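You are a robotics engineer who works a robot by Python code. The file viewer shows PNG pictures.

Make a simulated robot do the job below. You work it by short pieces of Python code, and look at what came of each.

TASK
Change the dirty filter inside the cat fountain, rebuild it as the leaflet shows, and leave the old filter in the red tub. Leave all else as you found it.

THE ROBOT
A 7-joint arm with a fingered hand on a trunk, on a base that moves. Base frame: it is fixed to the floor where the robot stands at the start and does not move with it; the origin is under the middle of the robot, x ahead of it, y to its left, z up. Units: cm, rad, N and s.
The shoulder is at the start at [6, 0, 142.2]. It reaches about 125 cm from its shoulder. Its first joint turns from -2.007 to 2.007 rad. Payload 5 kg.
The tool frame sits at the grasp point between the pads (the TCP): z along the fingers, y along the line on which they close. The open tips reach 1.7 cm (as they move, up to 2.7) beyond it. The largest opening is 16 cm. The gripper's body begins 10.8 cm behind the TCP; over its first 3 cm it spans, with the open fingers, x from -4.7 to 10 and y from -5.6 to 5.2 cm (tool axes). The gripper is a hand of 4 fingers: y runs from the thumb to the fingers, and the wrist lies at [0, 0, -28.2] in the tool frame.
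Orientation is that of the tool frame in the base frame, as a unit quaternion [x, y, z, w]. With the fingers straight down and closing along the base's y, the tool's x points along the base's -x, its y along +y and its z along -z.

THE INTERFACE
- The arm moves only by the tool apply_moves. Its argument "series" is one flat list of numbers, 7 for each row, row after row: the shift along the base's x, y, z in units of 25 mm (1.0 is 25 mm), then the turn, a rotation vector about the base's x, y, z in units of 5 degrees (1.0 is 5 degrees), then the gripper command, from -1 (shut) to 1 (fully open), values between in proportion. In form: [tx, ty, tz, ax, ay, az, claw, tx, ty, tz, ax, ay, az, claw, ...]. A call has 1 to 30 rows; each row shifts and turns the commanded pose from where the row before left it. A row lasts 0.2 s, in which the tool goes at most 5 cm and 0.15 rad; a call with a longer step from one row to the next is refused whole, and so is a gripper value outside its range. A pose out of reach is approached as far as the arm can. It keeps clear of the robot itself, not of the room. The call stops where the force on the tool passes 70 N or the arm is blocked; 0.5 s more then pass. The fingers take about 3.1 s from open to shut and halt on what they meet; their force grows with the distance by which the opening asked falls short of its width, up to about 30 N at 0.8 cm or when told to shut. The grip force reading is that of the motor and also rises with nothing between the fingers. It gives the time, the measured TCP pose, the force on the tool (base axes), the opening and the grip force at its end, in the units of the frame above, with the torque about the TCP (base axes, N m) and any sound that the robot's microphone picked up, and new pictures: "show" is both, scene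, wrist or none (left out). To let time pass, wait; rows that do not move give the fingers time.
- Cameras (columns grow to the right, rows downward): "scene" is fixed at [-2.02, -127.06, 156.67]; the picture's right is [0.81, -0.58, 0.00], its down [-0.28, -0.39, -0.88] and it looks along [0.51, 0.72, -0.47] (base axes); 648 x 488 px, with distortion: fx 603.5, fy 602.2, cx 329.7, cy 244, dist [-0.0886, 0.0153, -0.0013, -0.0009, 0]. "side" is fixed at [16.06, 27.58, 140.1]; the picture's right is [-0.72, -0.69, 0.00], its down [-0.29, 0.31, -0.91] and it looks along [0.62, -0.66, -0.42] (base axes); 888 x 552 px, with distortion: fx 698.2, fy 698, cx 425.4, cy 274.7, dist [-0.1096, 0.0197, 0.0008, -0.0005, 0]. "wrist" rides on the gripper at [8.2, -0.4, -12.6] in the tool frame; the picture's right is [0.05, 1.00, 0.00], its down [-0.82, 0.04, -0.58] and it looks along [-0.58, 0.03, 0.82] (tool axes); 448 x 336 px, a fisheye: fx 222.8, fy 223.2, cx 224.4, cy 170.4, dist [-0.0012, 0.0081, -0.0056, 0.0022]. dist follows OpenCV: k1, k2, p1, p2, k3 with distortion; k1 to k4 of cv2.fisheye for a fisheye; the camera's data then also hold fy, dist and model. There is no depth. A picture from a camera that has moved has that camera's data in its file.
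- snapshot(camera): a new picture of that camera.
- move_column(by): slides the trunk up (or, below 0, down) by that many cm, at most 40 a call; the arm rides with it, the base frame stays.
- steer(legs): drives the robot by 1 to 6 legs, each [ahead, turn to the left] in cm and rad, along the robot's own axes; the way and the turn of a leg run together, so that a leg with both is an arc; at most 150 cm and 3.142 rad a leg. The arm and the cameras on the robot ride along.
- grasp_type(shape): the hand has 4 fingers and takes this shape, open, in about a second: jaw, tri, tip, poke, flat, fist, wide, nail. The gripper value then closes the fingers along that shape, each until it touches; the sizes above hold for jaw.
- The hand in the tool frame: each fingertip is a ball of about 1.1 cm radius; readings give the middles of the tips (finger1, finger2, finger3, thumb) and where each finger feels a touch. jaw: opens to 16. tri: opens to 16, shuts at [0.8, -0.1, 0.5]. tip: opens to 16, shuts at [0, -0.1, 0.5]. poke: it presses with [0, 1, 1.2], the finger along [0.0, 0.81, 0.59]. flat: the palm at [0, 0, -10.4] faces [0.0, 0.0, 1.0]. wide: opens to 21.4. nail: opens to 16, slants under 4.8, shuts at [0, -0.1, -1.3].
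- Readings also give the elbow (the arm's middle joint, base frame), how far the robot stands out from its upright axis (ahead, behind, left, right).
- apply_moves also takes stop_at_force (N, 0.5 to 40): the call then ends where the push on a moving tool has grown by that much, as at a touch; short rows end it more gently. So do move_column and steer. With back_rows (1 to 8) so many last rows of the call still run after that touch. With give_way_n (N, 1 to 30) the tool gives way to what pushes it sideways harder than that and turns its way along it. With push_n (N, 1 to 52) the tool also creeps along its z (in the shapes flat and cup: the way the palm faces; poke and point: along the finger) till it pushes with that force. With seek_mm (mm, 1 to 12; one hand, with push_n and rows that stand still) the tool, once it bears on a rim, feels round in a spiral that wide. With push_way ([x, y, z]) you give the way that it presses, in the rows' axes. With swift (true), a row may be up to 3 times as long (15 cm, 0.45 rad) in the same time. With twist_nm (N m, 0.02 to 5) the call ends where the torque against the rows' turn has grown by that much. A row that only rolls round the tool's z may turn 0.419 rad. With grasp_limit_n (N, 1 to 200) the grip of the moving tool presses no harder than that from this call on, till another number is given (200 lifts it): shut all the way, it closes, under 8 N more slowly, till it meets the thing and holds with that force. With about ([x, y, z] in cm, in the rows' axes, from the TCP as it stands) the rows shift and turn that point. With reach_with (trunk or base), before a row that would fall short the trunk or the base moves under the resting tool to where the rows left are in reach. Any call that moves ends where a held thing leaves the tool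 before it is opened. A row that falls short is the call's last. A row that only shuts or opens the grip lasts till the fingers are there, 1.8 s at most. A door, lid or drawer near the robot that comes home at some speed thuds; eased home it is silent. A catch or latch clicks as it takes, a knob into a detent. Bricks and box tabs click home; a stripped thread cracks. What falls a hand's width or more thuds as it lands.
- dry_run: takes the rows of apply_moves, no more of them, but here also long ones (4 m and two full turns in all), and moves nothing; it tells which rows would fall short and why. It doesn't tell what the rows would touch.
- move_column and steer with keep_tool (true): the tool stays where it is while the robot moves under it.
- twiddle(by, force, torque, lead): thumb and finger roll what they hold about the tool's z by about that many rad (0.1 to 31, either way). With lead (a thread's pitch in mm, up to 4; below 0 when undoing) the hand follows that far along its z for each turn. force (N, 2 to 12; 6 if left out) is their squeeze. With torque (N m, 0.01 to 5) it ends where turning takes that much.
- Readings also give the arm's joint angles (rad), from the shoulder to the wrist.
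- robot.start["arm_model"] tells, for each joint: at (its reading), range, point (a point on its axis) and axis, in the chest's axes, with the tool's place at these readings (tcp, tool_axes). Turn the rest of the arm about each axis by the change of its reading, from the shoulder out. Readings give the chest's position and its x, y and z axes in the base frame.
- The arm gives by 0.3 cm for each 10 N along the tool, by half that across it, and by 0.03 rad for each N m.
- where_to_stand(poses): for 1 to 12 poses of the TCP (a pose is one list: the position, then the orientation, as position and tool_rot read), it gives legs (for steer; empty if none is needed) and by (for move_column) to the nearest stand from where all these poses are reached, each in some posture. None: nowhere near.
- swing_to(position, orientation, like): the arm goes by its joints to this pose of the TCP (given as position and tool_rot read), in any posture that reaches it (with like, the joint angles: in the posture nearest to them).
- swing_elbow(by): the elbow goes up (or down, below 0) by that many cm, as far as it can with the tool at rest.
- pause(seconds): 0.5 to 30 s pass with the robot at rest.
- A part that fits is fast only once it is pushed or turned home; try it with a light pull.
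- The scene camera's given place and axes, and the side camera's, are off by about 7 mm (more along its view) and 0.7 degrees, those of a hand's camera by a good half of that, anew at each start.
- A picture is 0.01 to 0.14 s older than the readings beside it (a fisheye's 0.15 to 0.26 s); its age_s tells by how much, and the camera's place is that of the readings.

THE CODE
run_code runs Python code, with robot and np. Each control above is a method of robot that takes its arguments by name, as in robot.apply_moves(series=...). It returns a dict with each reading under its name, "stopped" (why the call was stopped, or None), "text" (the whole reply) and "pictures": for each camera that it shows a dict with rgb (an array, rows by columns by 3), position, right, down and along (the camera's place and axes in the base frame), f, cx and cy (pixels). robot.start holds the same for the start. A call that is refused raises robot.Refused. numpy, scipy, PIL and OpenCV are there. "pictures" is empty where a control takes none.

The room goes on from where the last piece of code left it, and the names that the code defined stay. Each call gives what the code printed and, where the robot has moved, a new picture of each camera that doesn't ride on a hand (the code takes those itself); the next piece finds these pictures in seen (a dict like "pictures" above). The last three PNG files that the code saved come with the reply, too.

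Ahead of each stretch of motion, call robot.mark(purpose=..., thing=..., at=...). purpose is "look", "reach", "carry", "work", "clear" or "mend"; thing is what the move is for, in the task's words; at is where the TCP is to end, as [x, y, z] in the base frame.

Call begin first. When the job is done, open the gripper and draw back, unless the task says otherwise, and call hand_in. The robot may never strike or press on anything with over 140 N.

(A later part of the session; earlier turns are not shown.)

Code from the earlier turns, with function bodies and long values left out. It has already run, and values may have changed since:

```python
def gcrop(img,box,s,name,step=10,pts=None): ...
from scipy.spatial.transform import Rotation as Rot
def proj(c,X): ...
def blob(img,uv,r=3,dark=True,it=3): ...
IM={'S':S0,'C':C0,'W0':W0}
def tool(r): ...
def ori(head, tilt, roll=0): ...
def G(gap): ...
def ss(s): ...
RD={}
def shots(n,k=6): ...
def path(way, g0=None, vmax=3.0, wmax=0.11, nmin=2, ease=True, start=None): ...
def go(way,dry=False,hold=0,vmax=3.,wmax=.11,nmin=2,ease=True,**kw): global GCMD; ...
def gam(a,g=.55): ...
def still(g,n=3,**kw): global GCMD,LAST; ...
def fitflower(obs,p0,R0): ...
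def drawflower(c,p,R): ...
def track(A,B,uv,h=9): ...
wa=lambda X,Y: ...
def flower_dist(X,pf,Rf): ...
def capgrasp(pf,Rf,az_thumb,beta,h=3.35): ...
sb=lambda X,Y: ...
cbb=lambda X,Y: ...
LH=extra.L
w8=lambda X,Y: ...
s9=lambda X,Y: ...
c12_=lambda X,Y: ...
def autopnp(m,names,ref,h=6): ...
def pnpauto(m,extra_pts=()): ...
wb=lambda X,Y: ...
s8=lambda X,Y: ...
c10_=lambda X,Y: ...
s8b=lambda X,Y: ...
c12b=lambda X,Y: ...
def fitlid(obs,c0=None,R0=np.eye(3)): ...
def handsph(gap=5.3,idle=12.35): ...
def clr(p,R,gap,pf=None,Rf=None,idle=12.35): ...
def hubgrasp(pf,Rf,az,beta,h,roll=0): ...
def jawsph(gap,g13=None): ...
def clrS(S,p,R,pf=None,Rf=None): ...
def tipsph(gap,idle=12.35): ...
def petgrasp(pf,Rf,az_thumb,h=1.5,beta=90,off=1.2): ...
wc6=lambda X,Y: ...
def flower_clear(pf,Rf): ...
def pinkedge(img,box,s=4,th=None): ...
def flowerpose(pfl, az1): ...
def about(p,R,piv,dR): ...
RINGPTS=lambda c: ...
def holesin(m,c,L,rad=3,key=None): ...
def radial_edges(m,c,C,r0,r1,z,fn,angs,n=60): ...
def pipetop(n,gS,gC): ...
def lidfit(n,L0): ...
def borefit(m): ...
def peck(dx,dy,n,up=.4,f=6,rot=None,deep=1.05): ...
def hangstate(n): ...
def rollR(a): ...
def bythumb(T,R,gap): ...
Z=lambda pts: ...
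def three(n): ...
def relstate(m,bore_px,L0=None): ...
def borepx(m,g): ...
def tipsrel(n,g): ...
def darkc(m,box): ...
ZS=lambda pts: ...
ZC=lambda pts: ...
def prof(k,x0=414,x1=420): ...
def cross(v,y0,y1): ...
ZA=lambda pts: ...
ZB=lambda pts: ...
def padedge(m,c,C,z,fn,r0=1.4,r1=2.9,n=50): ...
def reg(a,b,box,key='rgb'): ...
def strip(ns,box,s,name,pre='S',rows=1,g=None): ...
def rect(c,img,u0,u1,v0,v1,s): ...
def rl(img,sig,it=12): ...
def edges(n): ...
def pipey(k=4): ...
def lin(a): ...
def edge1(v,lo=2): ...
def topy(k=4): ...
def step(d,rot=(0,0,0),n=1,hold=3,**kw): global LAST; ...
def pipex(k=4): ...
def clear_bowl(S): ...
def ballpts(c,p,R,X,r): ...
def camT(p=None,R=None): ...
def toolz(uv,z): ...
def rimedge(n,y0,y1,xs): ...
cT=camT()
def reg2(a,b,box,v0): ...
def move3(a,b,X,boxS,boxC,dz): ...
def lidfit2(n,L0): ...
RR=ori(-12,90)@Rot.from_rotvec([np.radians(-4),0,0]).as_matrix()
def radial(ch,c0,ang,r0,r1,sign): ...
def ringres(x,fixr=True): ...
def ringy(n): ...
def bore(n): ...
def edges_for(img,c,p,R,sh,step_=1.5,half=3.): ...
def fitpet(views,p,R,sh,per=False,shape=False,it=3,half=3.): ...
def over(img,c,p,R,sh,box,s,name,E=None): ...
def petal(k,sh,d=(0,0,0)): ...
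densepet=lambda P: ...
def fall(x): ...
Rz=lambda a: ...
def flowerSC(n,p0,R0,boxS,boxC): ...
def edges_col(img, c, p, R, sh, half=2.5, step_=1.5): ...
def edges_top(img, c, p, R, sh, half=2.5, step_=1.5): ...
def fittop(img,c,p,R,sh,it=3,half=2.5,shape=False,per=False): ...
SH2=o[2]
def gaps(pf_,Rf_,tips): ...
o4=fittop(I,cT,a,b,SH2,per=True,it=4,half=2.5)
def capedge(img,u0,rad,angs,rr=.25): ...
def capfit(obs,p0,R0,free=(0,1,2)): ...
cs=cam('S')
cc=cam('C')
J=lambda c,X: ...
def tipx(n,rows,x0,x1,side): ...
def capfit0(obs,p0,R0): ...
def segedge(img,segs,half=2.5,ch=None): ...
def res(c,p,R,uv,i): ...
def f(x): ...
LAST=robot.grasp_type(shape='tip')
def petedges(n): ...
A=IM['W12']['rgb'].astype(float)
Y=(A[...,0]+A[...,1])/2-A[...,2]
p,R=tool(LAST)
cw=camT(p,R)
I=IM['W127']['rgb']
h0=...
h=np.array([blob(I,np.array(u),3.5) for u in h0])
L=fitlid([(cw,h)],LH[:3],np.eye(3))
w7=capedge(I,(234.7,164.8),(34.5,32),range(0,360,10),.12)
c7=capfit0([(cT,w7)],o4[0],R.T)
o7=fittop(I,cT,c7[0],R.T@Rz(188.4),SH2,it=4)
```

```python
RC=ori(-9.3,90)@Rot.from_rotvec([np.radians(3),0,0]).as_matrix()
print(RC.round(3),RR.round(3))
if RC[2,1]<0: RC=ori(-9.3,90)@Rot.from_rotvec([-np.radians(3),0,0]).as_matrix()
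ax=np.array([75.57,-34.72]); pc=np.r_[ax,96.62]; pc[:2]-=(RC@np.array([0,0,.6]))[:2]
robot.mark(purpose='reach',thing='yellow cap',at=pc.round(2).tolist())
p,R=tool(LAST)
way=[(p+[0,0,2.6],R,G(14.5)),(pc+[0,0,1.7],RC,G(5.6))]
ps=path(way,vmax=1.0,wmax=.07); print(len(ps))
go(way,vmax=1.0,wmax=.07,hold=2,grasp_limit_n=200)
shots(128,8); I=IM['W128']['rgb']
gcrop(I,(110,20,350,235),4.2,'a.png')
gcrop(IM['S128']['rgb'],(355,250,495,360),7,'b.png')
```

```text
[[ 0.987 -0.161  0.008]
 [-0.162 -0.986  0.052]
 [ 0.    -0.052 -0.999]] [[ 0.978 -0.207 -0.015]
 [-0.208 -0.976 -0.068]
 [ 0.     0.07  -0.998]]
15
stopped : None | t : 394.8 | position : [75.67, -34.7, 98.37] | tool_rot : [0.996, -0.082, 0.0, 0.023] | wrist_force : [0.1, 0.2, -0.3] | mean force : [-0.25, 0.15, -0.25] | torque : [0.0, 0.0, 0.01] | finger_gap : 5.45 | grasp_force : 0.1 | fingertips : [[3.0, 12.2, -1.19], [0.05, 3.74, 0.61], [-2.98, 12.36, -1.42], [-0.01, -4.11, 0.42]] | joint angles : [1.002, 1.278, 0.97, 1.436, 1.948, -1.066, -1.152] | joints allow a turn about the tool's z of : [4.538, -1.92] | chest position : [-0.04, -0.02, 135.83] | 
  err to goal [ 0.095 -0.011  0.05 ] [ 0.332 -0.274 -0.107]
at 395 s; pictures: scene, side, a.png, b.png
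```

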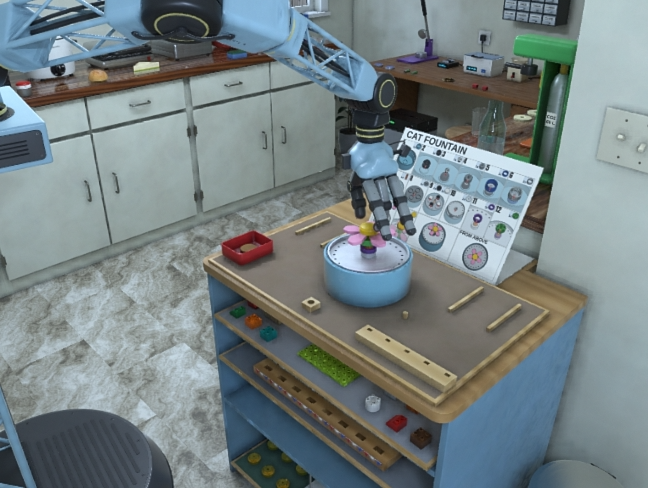

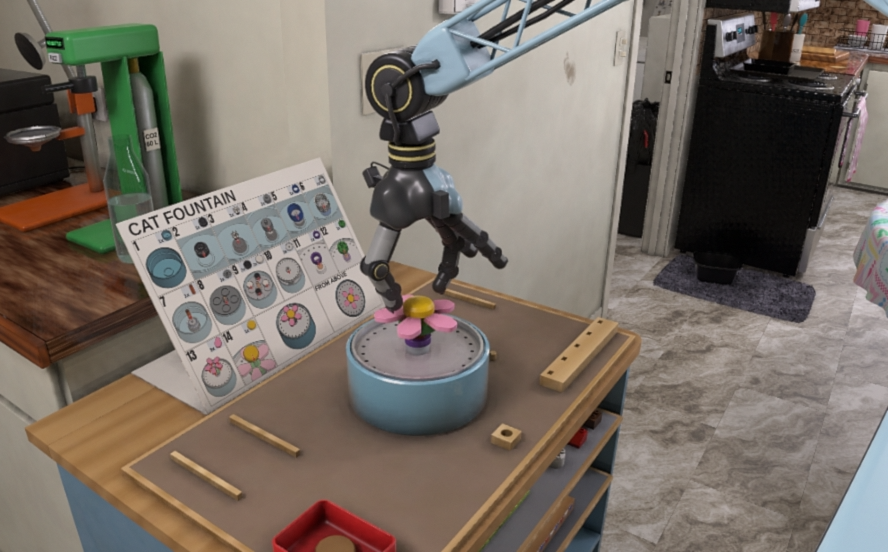

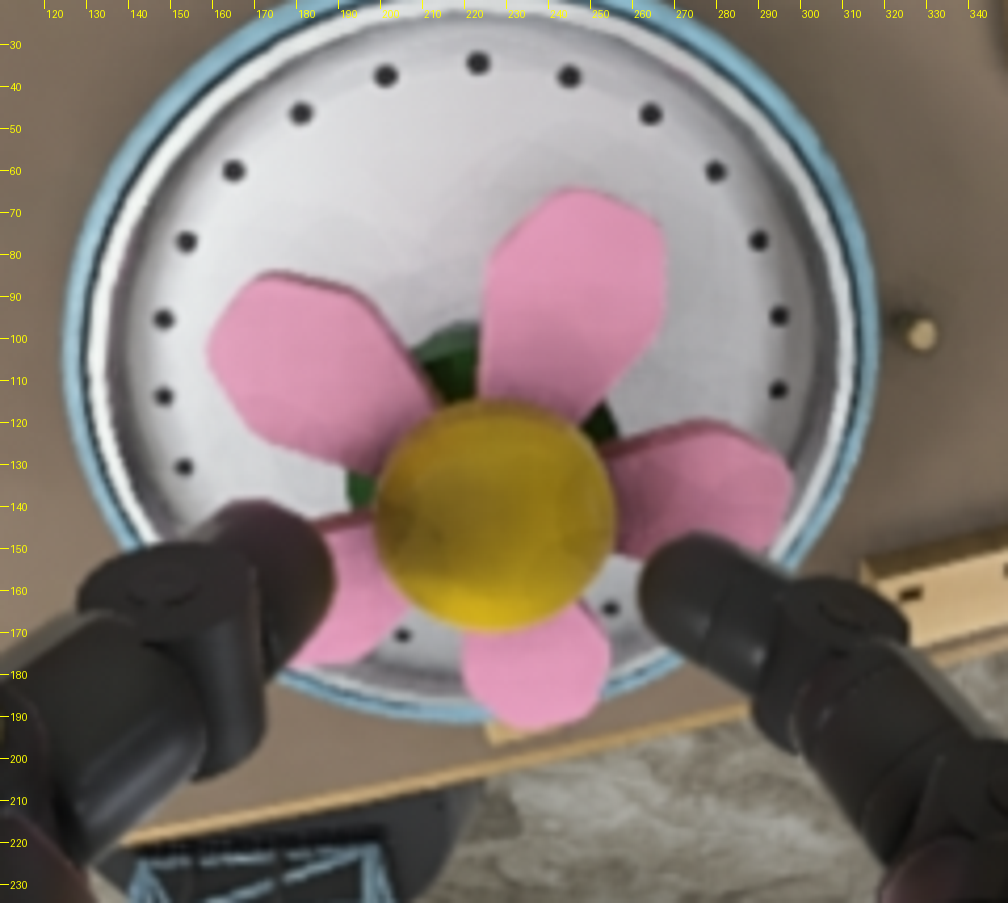

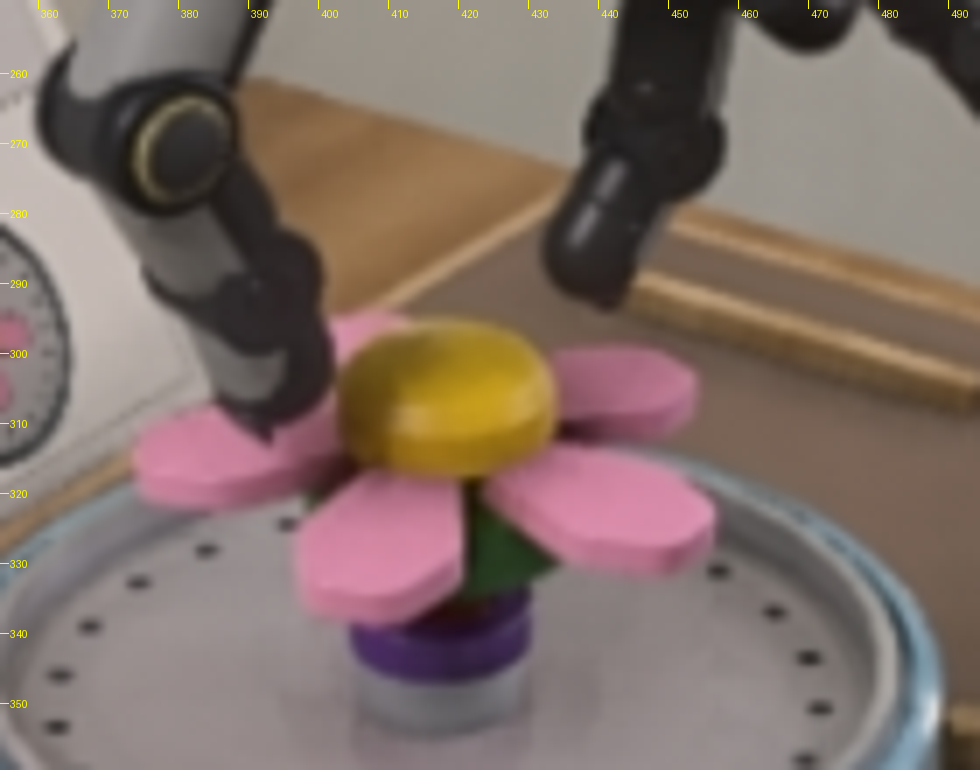

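```python
p,R=tool(LAST); cw=camT(p,R); I=IM['W128']['rgb']
def lidW(n,guess=None):
    p,R=tool(RD[n]); cw=camT(p,R); Lg=(np.array([75.65,-34.72,88.95]),np.eye(3)) if guess is None else guess
    for it in range(3):
        h=holesin('W%d'%n,cw,Lg,4 if it==0 else 2)
        if it>0:
            a=LH[4]+np.arange(24)*np.pi/12; q=proj(cw,Lg[0]+np.c_[LH[3]*np.cos(a),LH[3]*np.sin(a),np.zeros(24)]@Lg[1].T)
            h=np.array([u for u in h if np.linalg.norm(q-u,axis=1).min()<1.2])
        Lg=fitlid([(cw,h)],Lg[0],Lg[1])
    print('lid',Lg[0].round(2),np.degrees(Rot.from_matrix(Lg[1]).as_rotvec()).round(2),len(h),round(Lg[2],2)); return Lg
L8=lidW(128)
w8=capedge(I,(227,141.7),(29,27.6),range(0,360,10),.12); c8=capfit0([(cw,w8)],np.array([75.57,-34.72,92.6]),np.eye(3)); print('cap',c8)
o8=fittop(I,cw,np.array([75.57,-34.72,92.6]),Rz(189),SH2,it=4); print('petals',o8[0],np.degrees(np.arctan2(*o8[1][1::-1,0])),o8[1][:,2],o8[3])
print('tcp',p,'tips',(p+np.array(LAST['fingertips'])@R.T).round(2))
T=p+np.array(LAST['fingertips'])@R.T
gcrop(IM['S128']['rgb'],(370,265,470,340),9,'b.png',pts=list(proj(cs,T[[1,3]]))+list(proj(cs,p+np.array([[.65,3.79,1.87],[-.65,3.79,1.87],[.75,-4.3,1.87],[-.75,-4.3,1.87]])@R.T)))
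u=proj(cc,T[1:2])[0]; gcrop(IM['C128']['rgb'],(340,205,420,262),11,'c.png',pts=list(proj(cc,T)))
```

```text
lid [ 75.7  -34.78  89.03] [ 0.14 -0.14  0.52] 16 0.17
cap (array([ 75.399, -34.845,  92.498]), np.float64(0.2010385513371619))
petals [ 75.584 -34.829  92.684] -171.1108228868234 [0.017 0.019 1.   ] 0.5939447707285614
tcp [ 75.67 -34.7   98.37] tips [[ 76.64 -47.16 100.13]
 [ 75.11 -38.42  97.93]
 [ 70.72 -46.33 100.34]
 [ 76.33 -30.67  97.76]]
at 395 s; pictures: b.png, c.png
```

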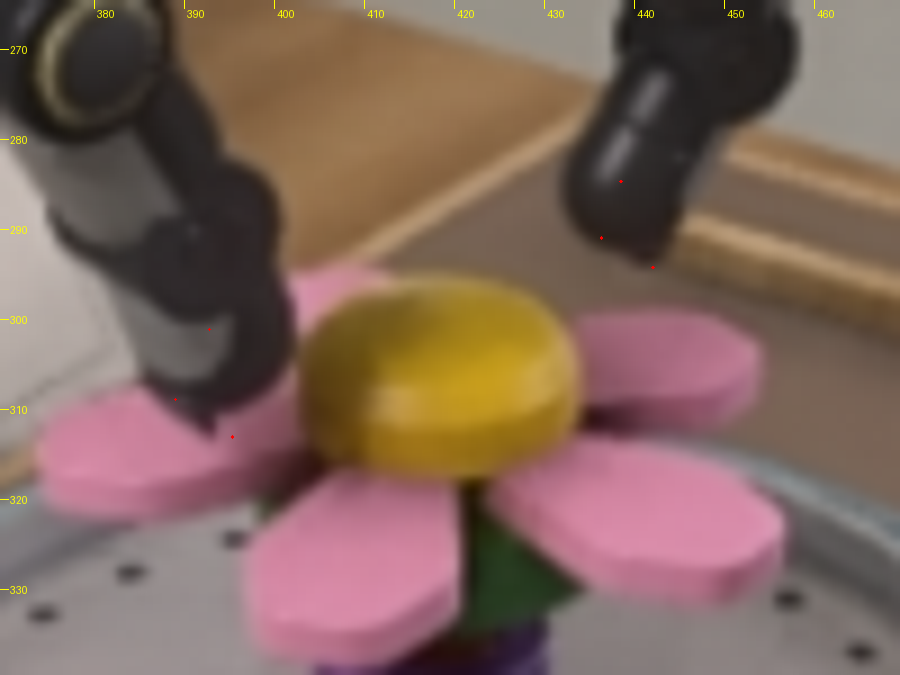

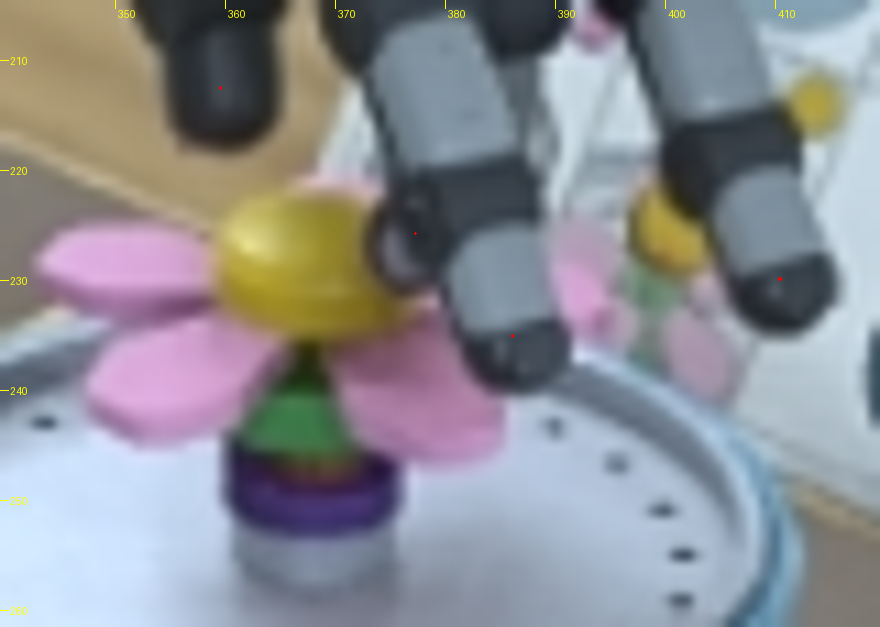

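```python
r=step((-.1,-.17,-1.75),n=5,hold=2,stop_at_force=2.0)
print(LAST.get('touch'))
shots(129,4)
if not r['stopped']:
    still(G(4.5),1); print(LAST.get('touch'))
    shots(130,6)
strip([129,130],(370,275,470,345),7,'a.png')
strip([129,130],(150,90,310,220),4.5,'b.png',pre='W')
```

```text
396.5 [75.57, -34.97, 96.6] F [-0.23, -0.22, 0.17] T [0.02, -0.03, -0.01] 0.1 [] heard None None
None
stopped : None | t : 397.6 | position : [75.59, -34.95, 96.63] | tool_rot : [0.996, -0.082, 0.0, 0.023] | wrist_force : [-0.6, -0.1, 0.4] | mean force : [-0.28, 0.07, 0.29] | torque : [0.0, 0.0, 0.0] | finger_gap : 4.38 | grasp_force : 0.1 | fingertips : [[2.94, 12.34, -1.38], [-0.04, 3.25, 0.71], [-2.96, 12.41, -1.37], [0.08, -3.46, 0.39]] | joint angles : [0.998, 1.297, 0.956, 1.431, 1.936, -1.051, -1.15] | joints allow a turn about the tool's z of : [4.538, -1.92] | chest position : [-0.03, -0.02, 135.83] | 
None
at 398 s; pictures: scene, side, a.png, b.png
```

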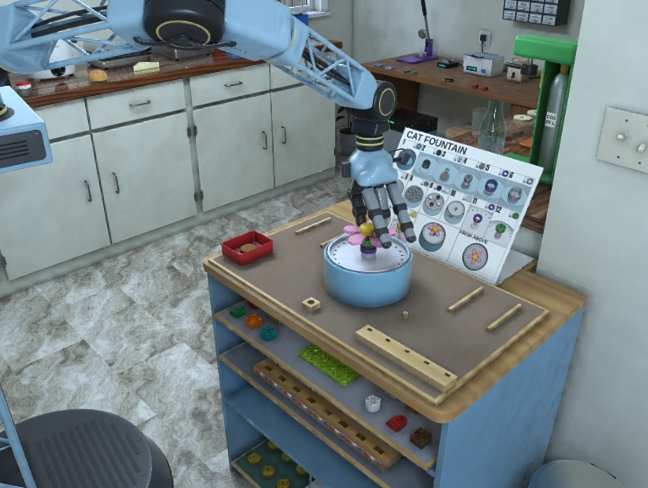

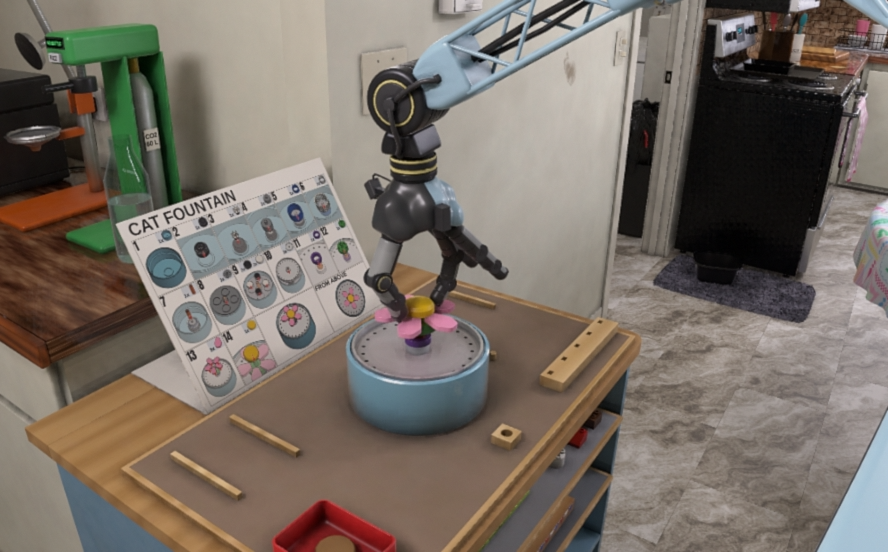

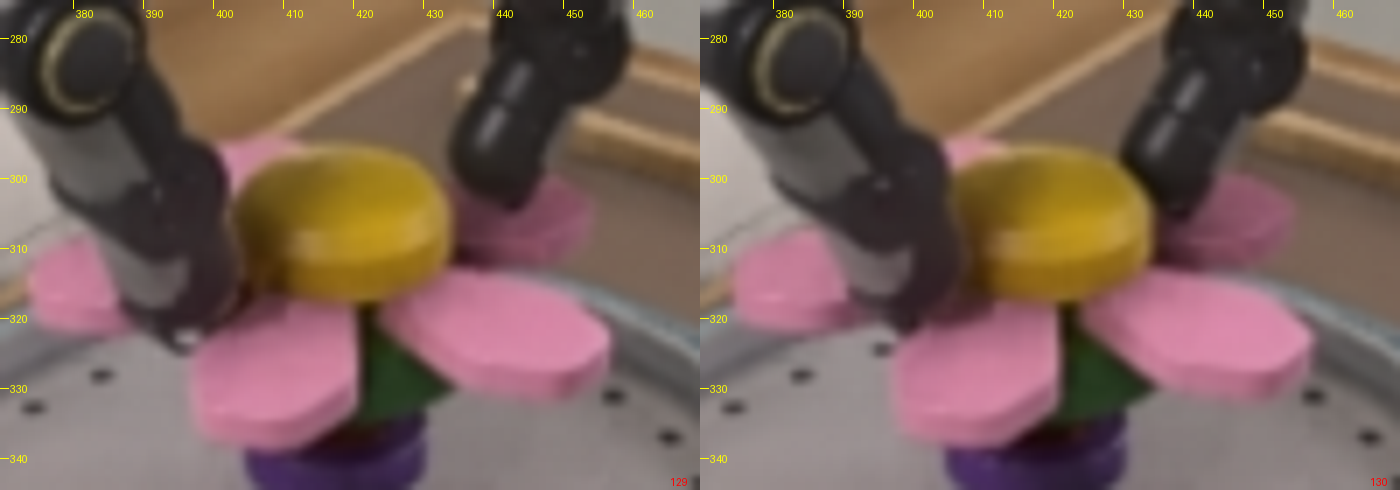

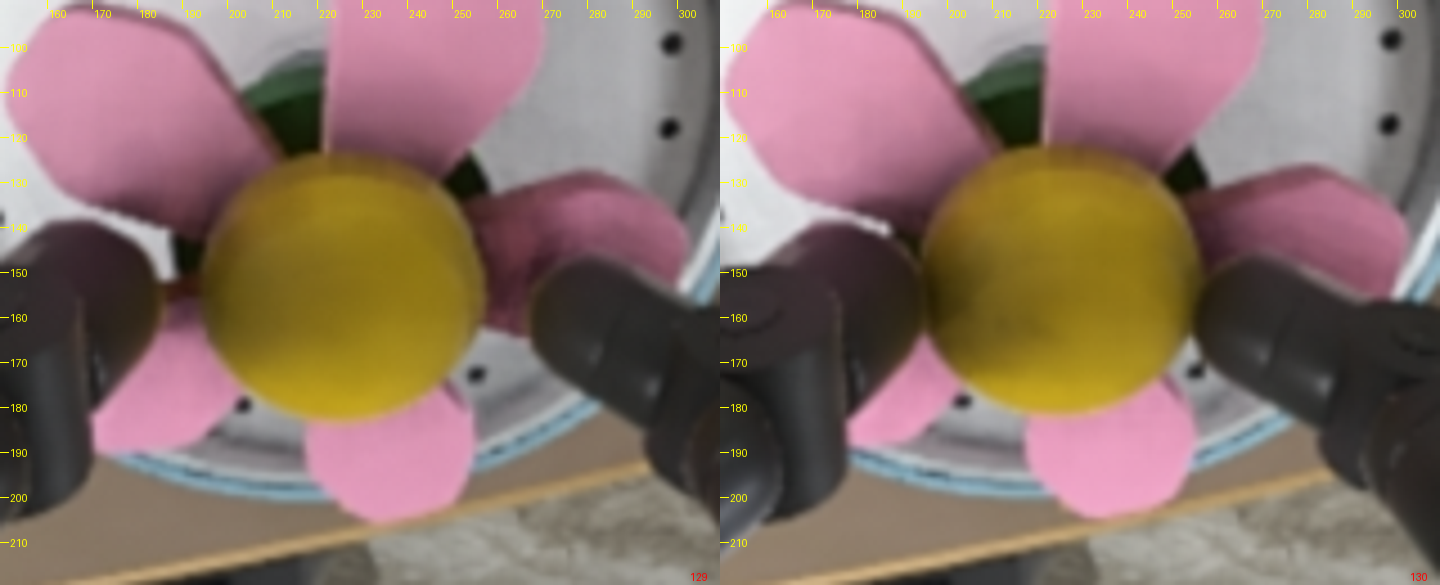

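```python
p,R=tool(LAST); cw=camT(p,R); I=IM['W130']['rgb']
L9=lidW(130,L8)
angs=list(range(30,151,8))+list(range(210,331,8))
w9=capedge(I,(225,151.5),(31,30),angs,.12); c9=capfit0([(cw,w9)],np.array([75.57,-34.72,92.6]),np.eye(3)); print('cap',c9,'tool',R.T@(c9[0]+[0,0,3.3]-p))
o9=fittop(I,cw,np.array([75.57,-34.8,92.6]),Rz(189),SH2,it=4); print('petals',o9[0],o9[1][:,2],o9[3],'tool',R.T@(o9[0]+[0,0,3.3]-p))
print('lid axis in tool',R.T@(np.r_[L9[0][:2],95.9]-p))
T=np.array(LAST['fingertips'])
pts=list(proj(cT,T[[1,3]]))+list(w9)
gcrop(gam(I,.6),(150,110,310,200),7,'a.png',pts=pts)
print(proj(cT,T[[1,3]]))
gcrop(IM['C130']['rgb'],(340,205,420,262),11,'c.png',pts=list(proj(cc,p+T@R.T)))
```

```text
lid [ 75.77 -34.82  88.96] [ 0.13 -0.2   0.61] 16 0.27
cap (array([ 75.441, -34.849,  92.413]), np.float64(0.20478410632715566)) tool [-0.167 -0.117  0.912]
petals [ 75.676 -34.884  92.515] [-0.009  0.03   1.   ] 0.5062332503057294 tool [ 0.071 -0.116  0.811]
lid axis in tool [ 0.153 -0.186  0.723]
[[272.595 158.994]
 [176.782 154.782]]
at 398 s; pictures: a.png, c.png
```

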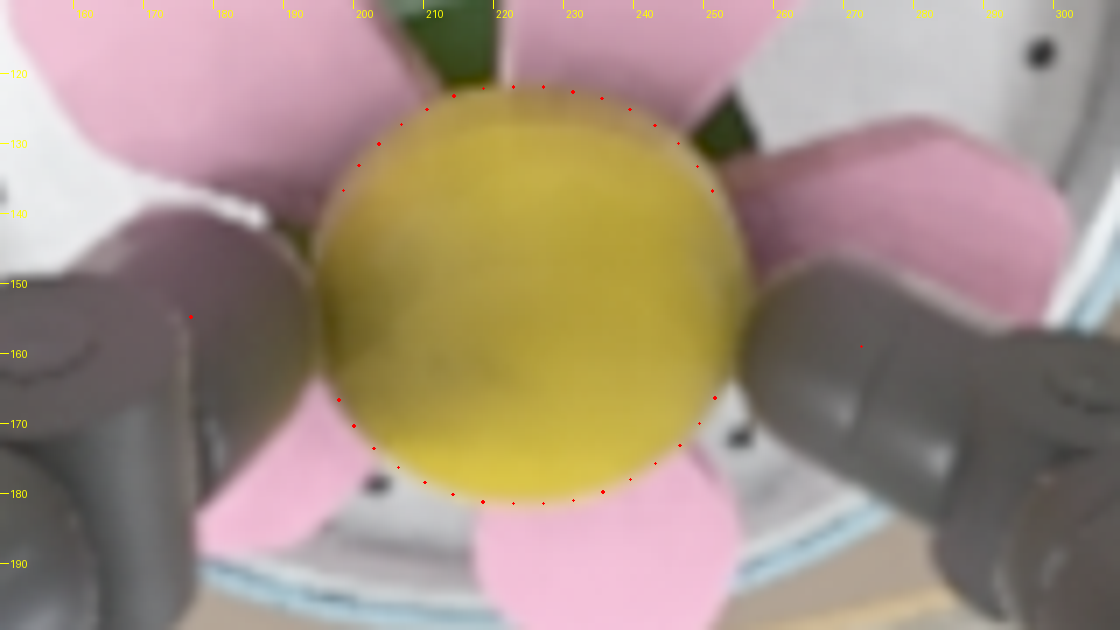

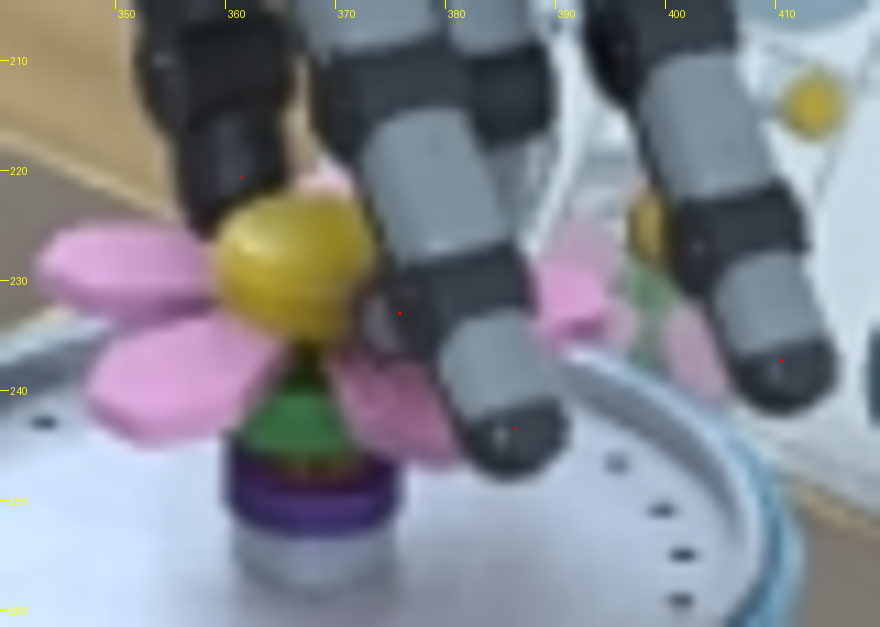

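```python
r=step((.19,.07,-.13),n=2,hold=2,stop_at_force=2.0); print(LAST.get('touch'))
still(G(3.6),4,grasp_limit_n=3); print(LAST.get('touch'),LAST.get('heard'))
shots(131,6); I=IM['W131']['rgb']
p,R=tool(LAST); cw=camT(p,R)
w10=capedge(I,(225,154),(31,30),angs,.12); c10=capfit0([(cT,w10)],np.array([0,0,4.1]),R.T); print('cap in tool',c10,w10.mean(0))
strip([130,131],(370,275,470,345),7,'a.png')
strip([130,131],(150,90,310,220),4.5,'b.png',pre='W')
```

```text
398.9 [75.66, -34.85, 96.48] F [-0.21, -0.15, 1.0] T [-0.04, 0.03, -0.02] 0.1 [False, True, False, False] heard None None
[None, [-0.38, 3.31, 1.94], None, None]
stopped : None | t : 400.4 | position : [75.66, -34.85, 96.48] | tool_rot : [0.996, -0.083, -0.001, 0.024] | wrist_force : [-0.6, 0.0, -0.1] | mean force : [-0.14, -0.24, 0.98] | torque : [-0.02, 0.01, 0.0] | finger_gap : 4.28 | grasp_force : 2.7 | fingertips : [[2.9, 11.3, -0.51], [-0.05, 3.07, 0.59], [-3.01, 11.03, -0.39], [-0.02, -3.32, 0.46]] | touch : [None, [-0.12, 2.46, 1.08], None, [0.03, -2.29, 0.41]] | joint angles : [0.993, 1.3, 0.955, 1.424, 1.934, -1.051, -1.148] | joints allow a turn about the tool's z of : [4.538, -1.92] | chest position : [-0.03, -0.02, 135.83] | 
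[None, [-0.12, 2.46, 1.08], None, [0.03, -2.29, 0.41]] None
cap in tool (array([-0.291, -0.194,  3.999]), np.float64(0.2558187822001844)) [225.242 154.469]
at 400 s; pictures: scene, side, a.png, b.png
```

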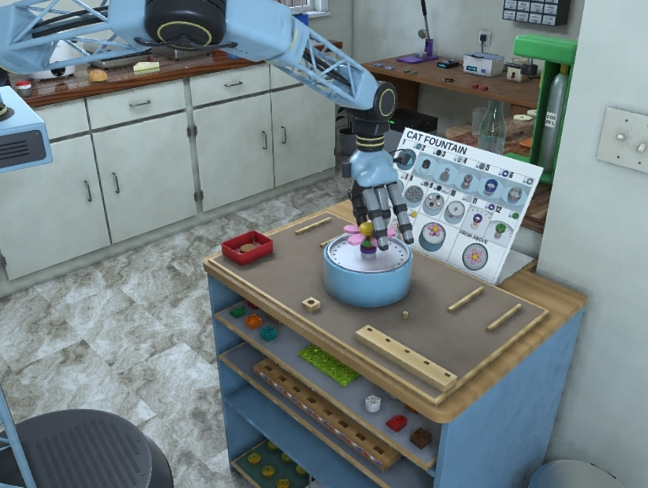

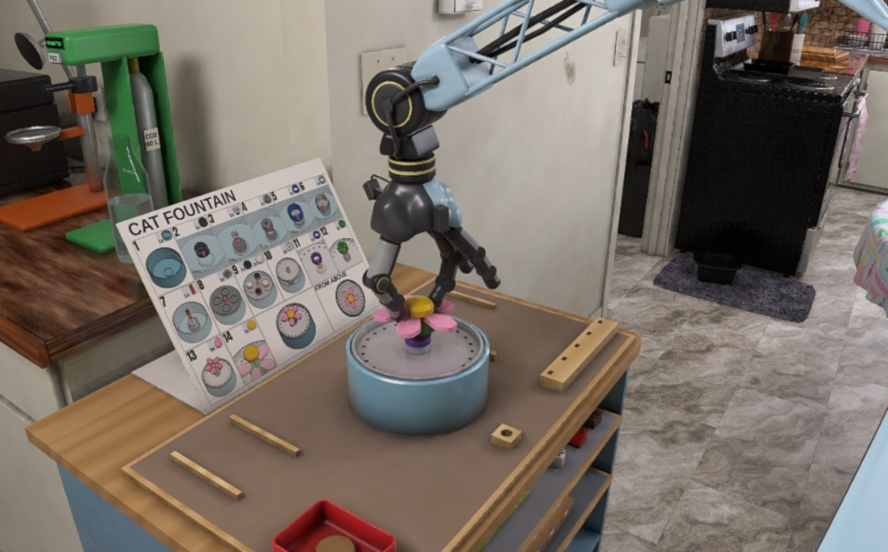

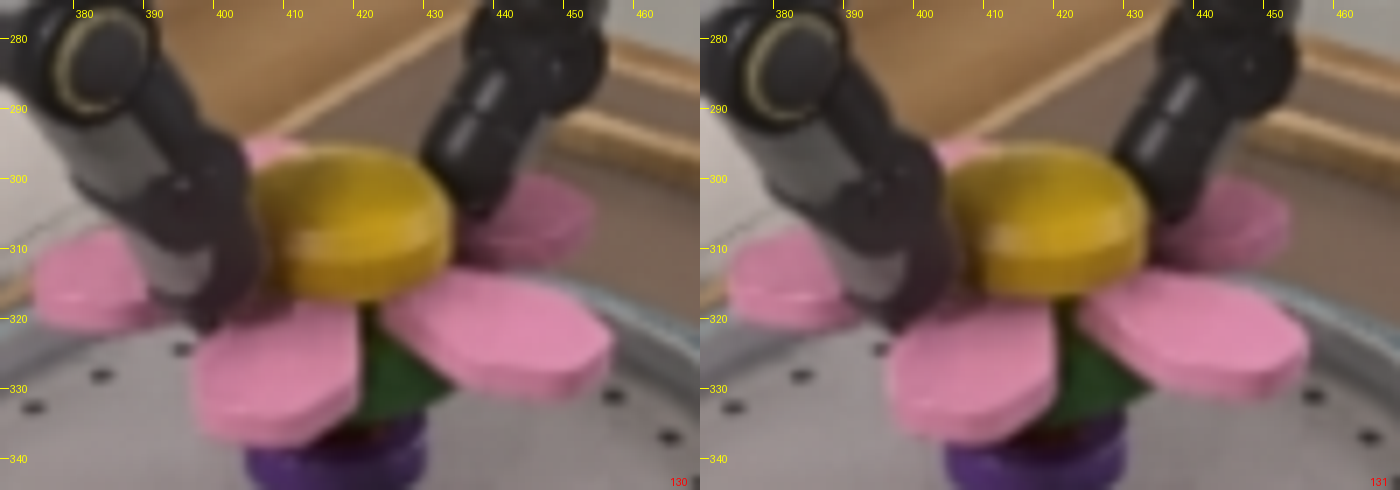

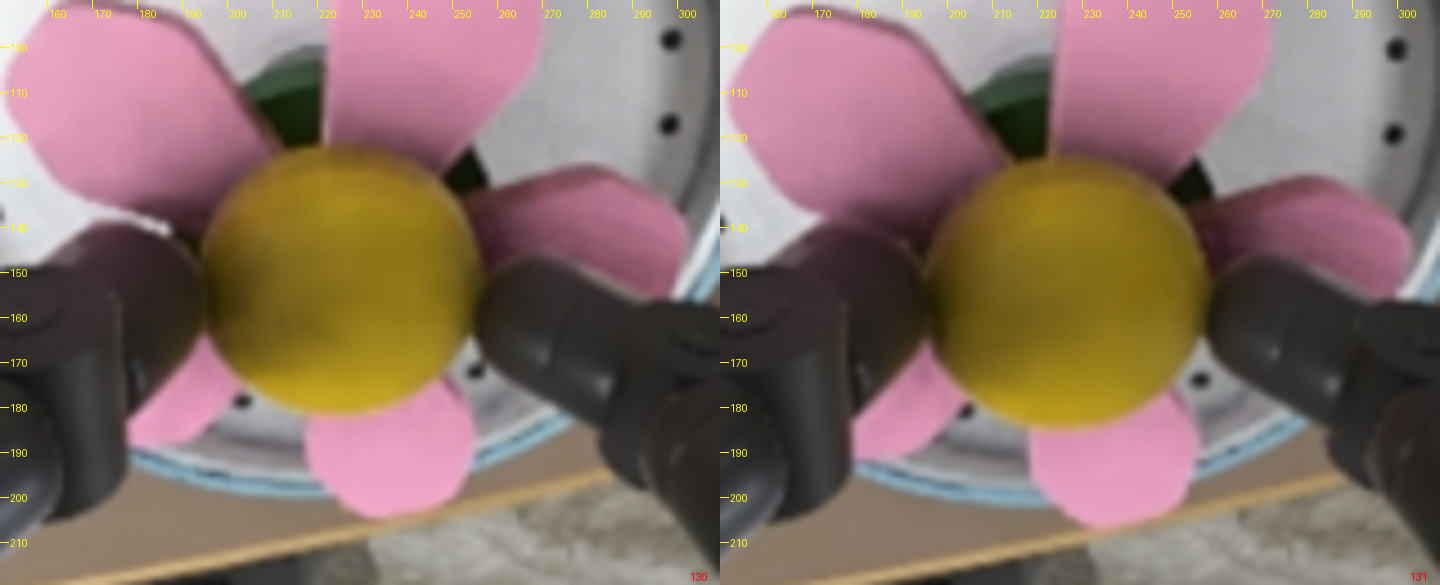

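```python
PCAP=tool(LAST)
robot.mark(purpose='mend',thing='yellow cap',at=(PCAP[0]+[0,0,2.5]).round(2).tolist())
r=step((0,0,.7),n=4,hold=3,stop_at_force=3.5); print(LAST.get('touch'),LAST['finger_gap'])
shots(132,6); I=IM['W132']['rgb']; p,R=tool(LAST)
w11=capedge(I,(225,154),(31,30),angs,.12); c11=capfit0([(cT,w11)],np.array([0,0,4.1]),R.T); print('cap in tool',c11,w11.mean(0))
strip([131,132],(370,275,470,345),7,'a.png')
strip([131,132],(150,90,310,220),4.5,'b.png',pre='W')
```

```text
402.0 [75.74, -34.83, 97.19] F [0.28, 0.34, -0.31] T [0.02, -0.02, 0.01] 3.5 [False, True, False, True] heard None None
[None, [-0.01, 2.27, 0.68], None, [0.0, -2.16, 0.34]] 4.28
cap in tool (array([-0.267, -0.192,  3.967]), np.float64(0.2480004828053468)) [225.226 154.433]
at 402 s; pictures: scene, side, a.png, b.png
```

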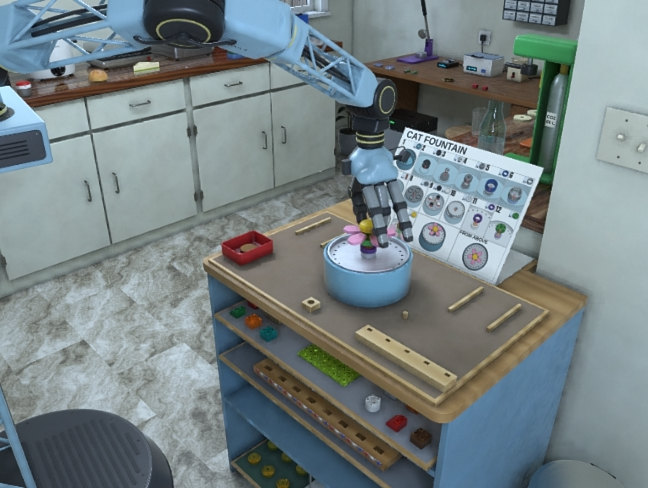

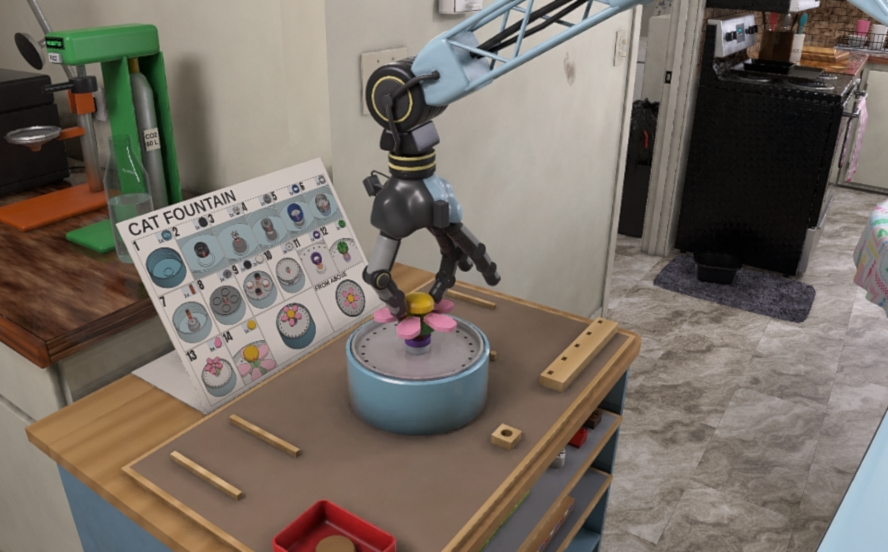

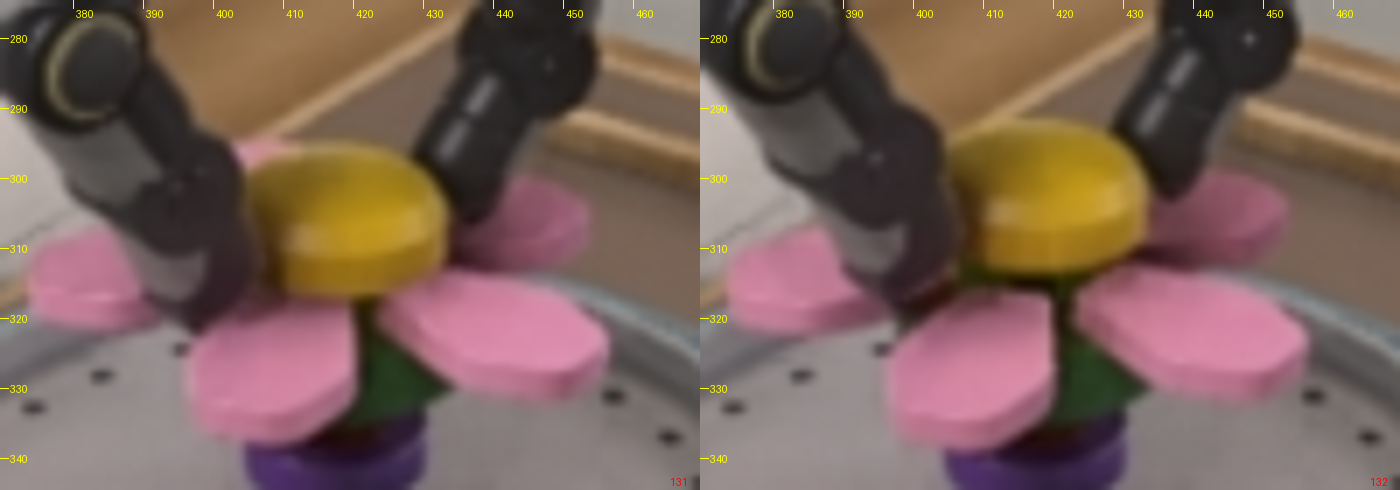

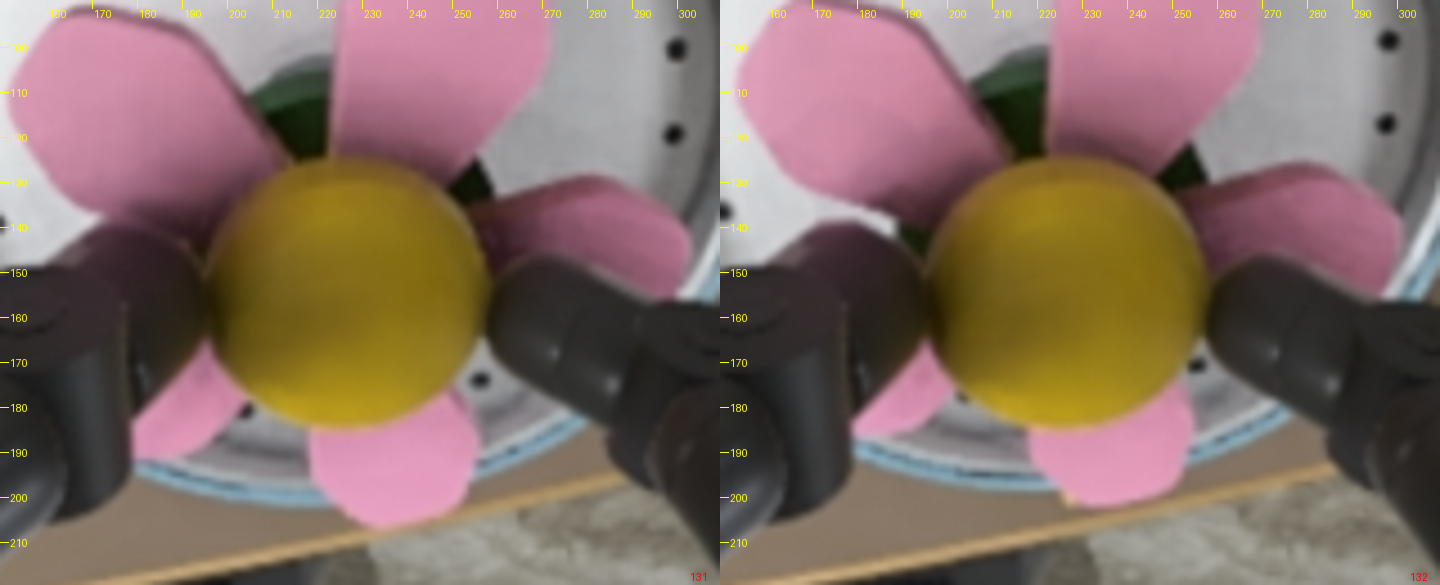

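```python
r=step((0,0,2.6),n=6,hold=3,stop_at_force=3.5); print(LAST.get('touch'),LAST['finger_gap'])
shots(133,10); I=IM['W133']['rgb']; p,R=tool(LAST)
w12=capedge(I,(225,154),(31,30),angs,.12); c12=capfit0([(cT,w12)],np.array([0,0,4.1]),R.T); print('cap in tool',c12,w12.mean(0))
gcrop(gam(IM['S133']['rgb'],.8),(370,265,470,345),10,'a.png')
gcrop(gam(I,.7),(150,50,310,200),6,'b.png')
gcrop(IM['C133']['rgb'],(340,200,420,262),11,'c.png')
```

```text
404.0 [75.77, -34.91, 99.76] F [0.29, -0.09, -0.2] T [0.0, 0.03, -0.01] 3.3 [False, True, False, True] heard None None
[None, [-0.04, 2.22, 0.65], None, [-0.05, -2.24, 0.32]] 4.28
cap in tool (array([-0.228, -0.194,  3.931]), np.float64(0.27849926560357935)) [225.244 154.325]
at 404 s; pictures: scene, side, a.png, b.png, c.png
```

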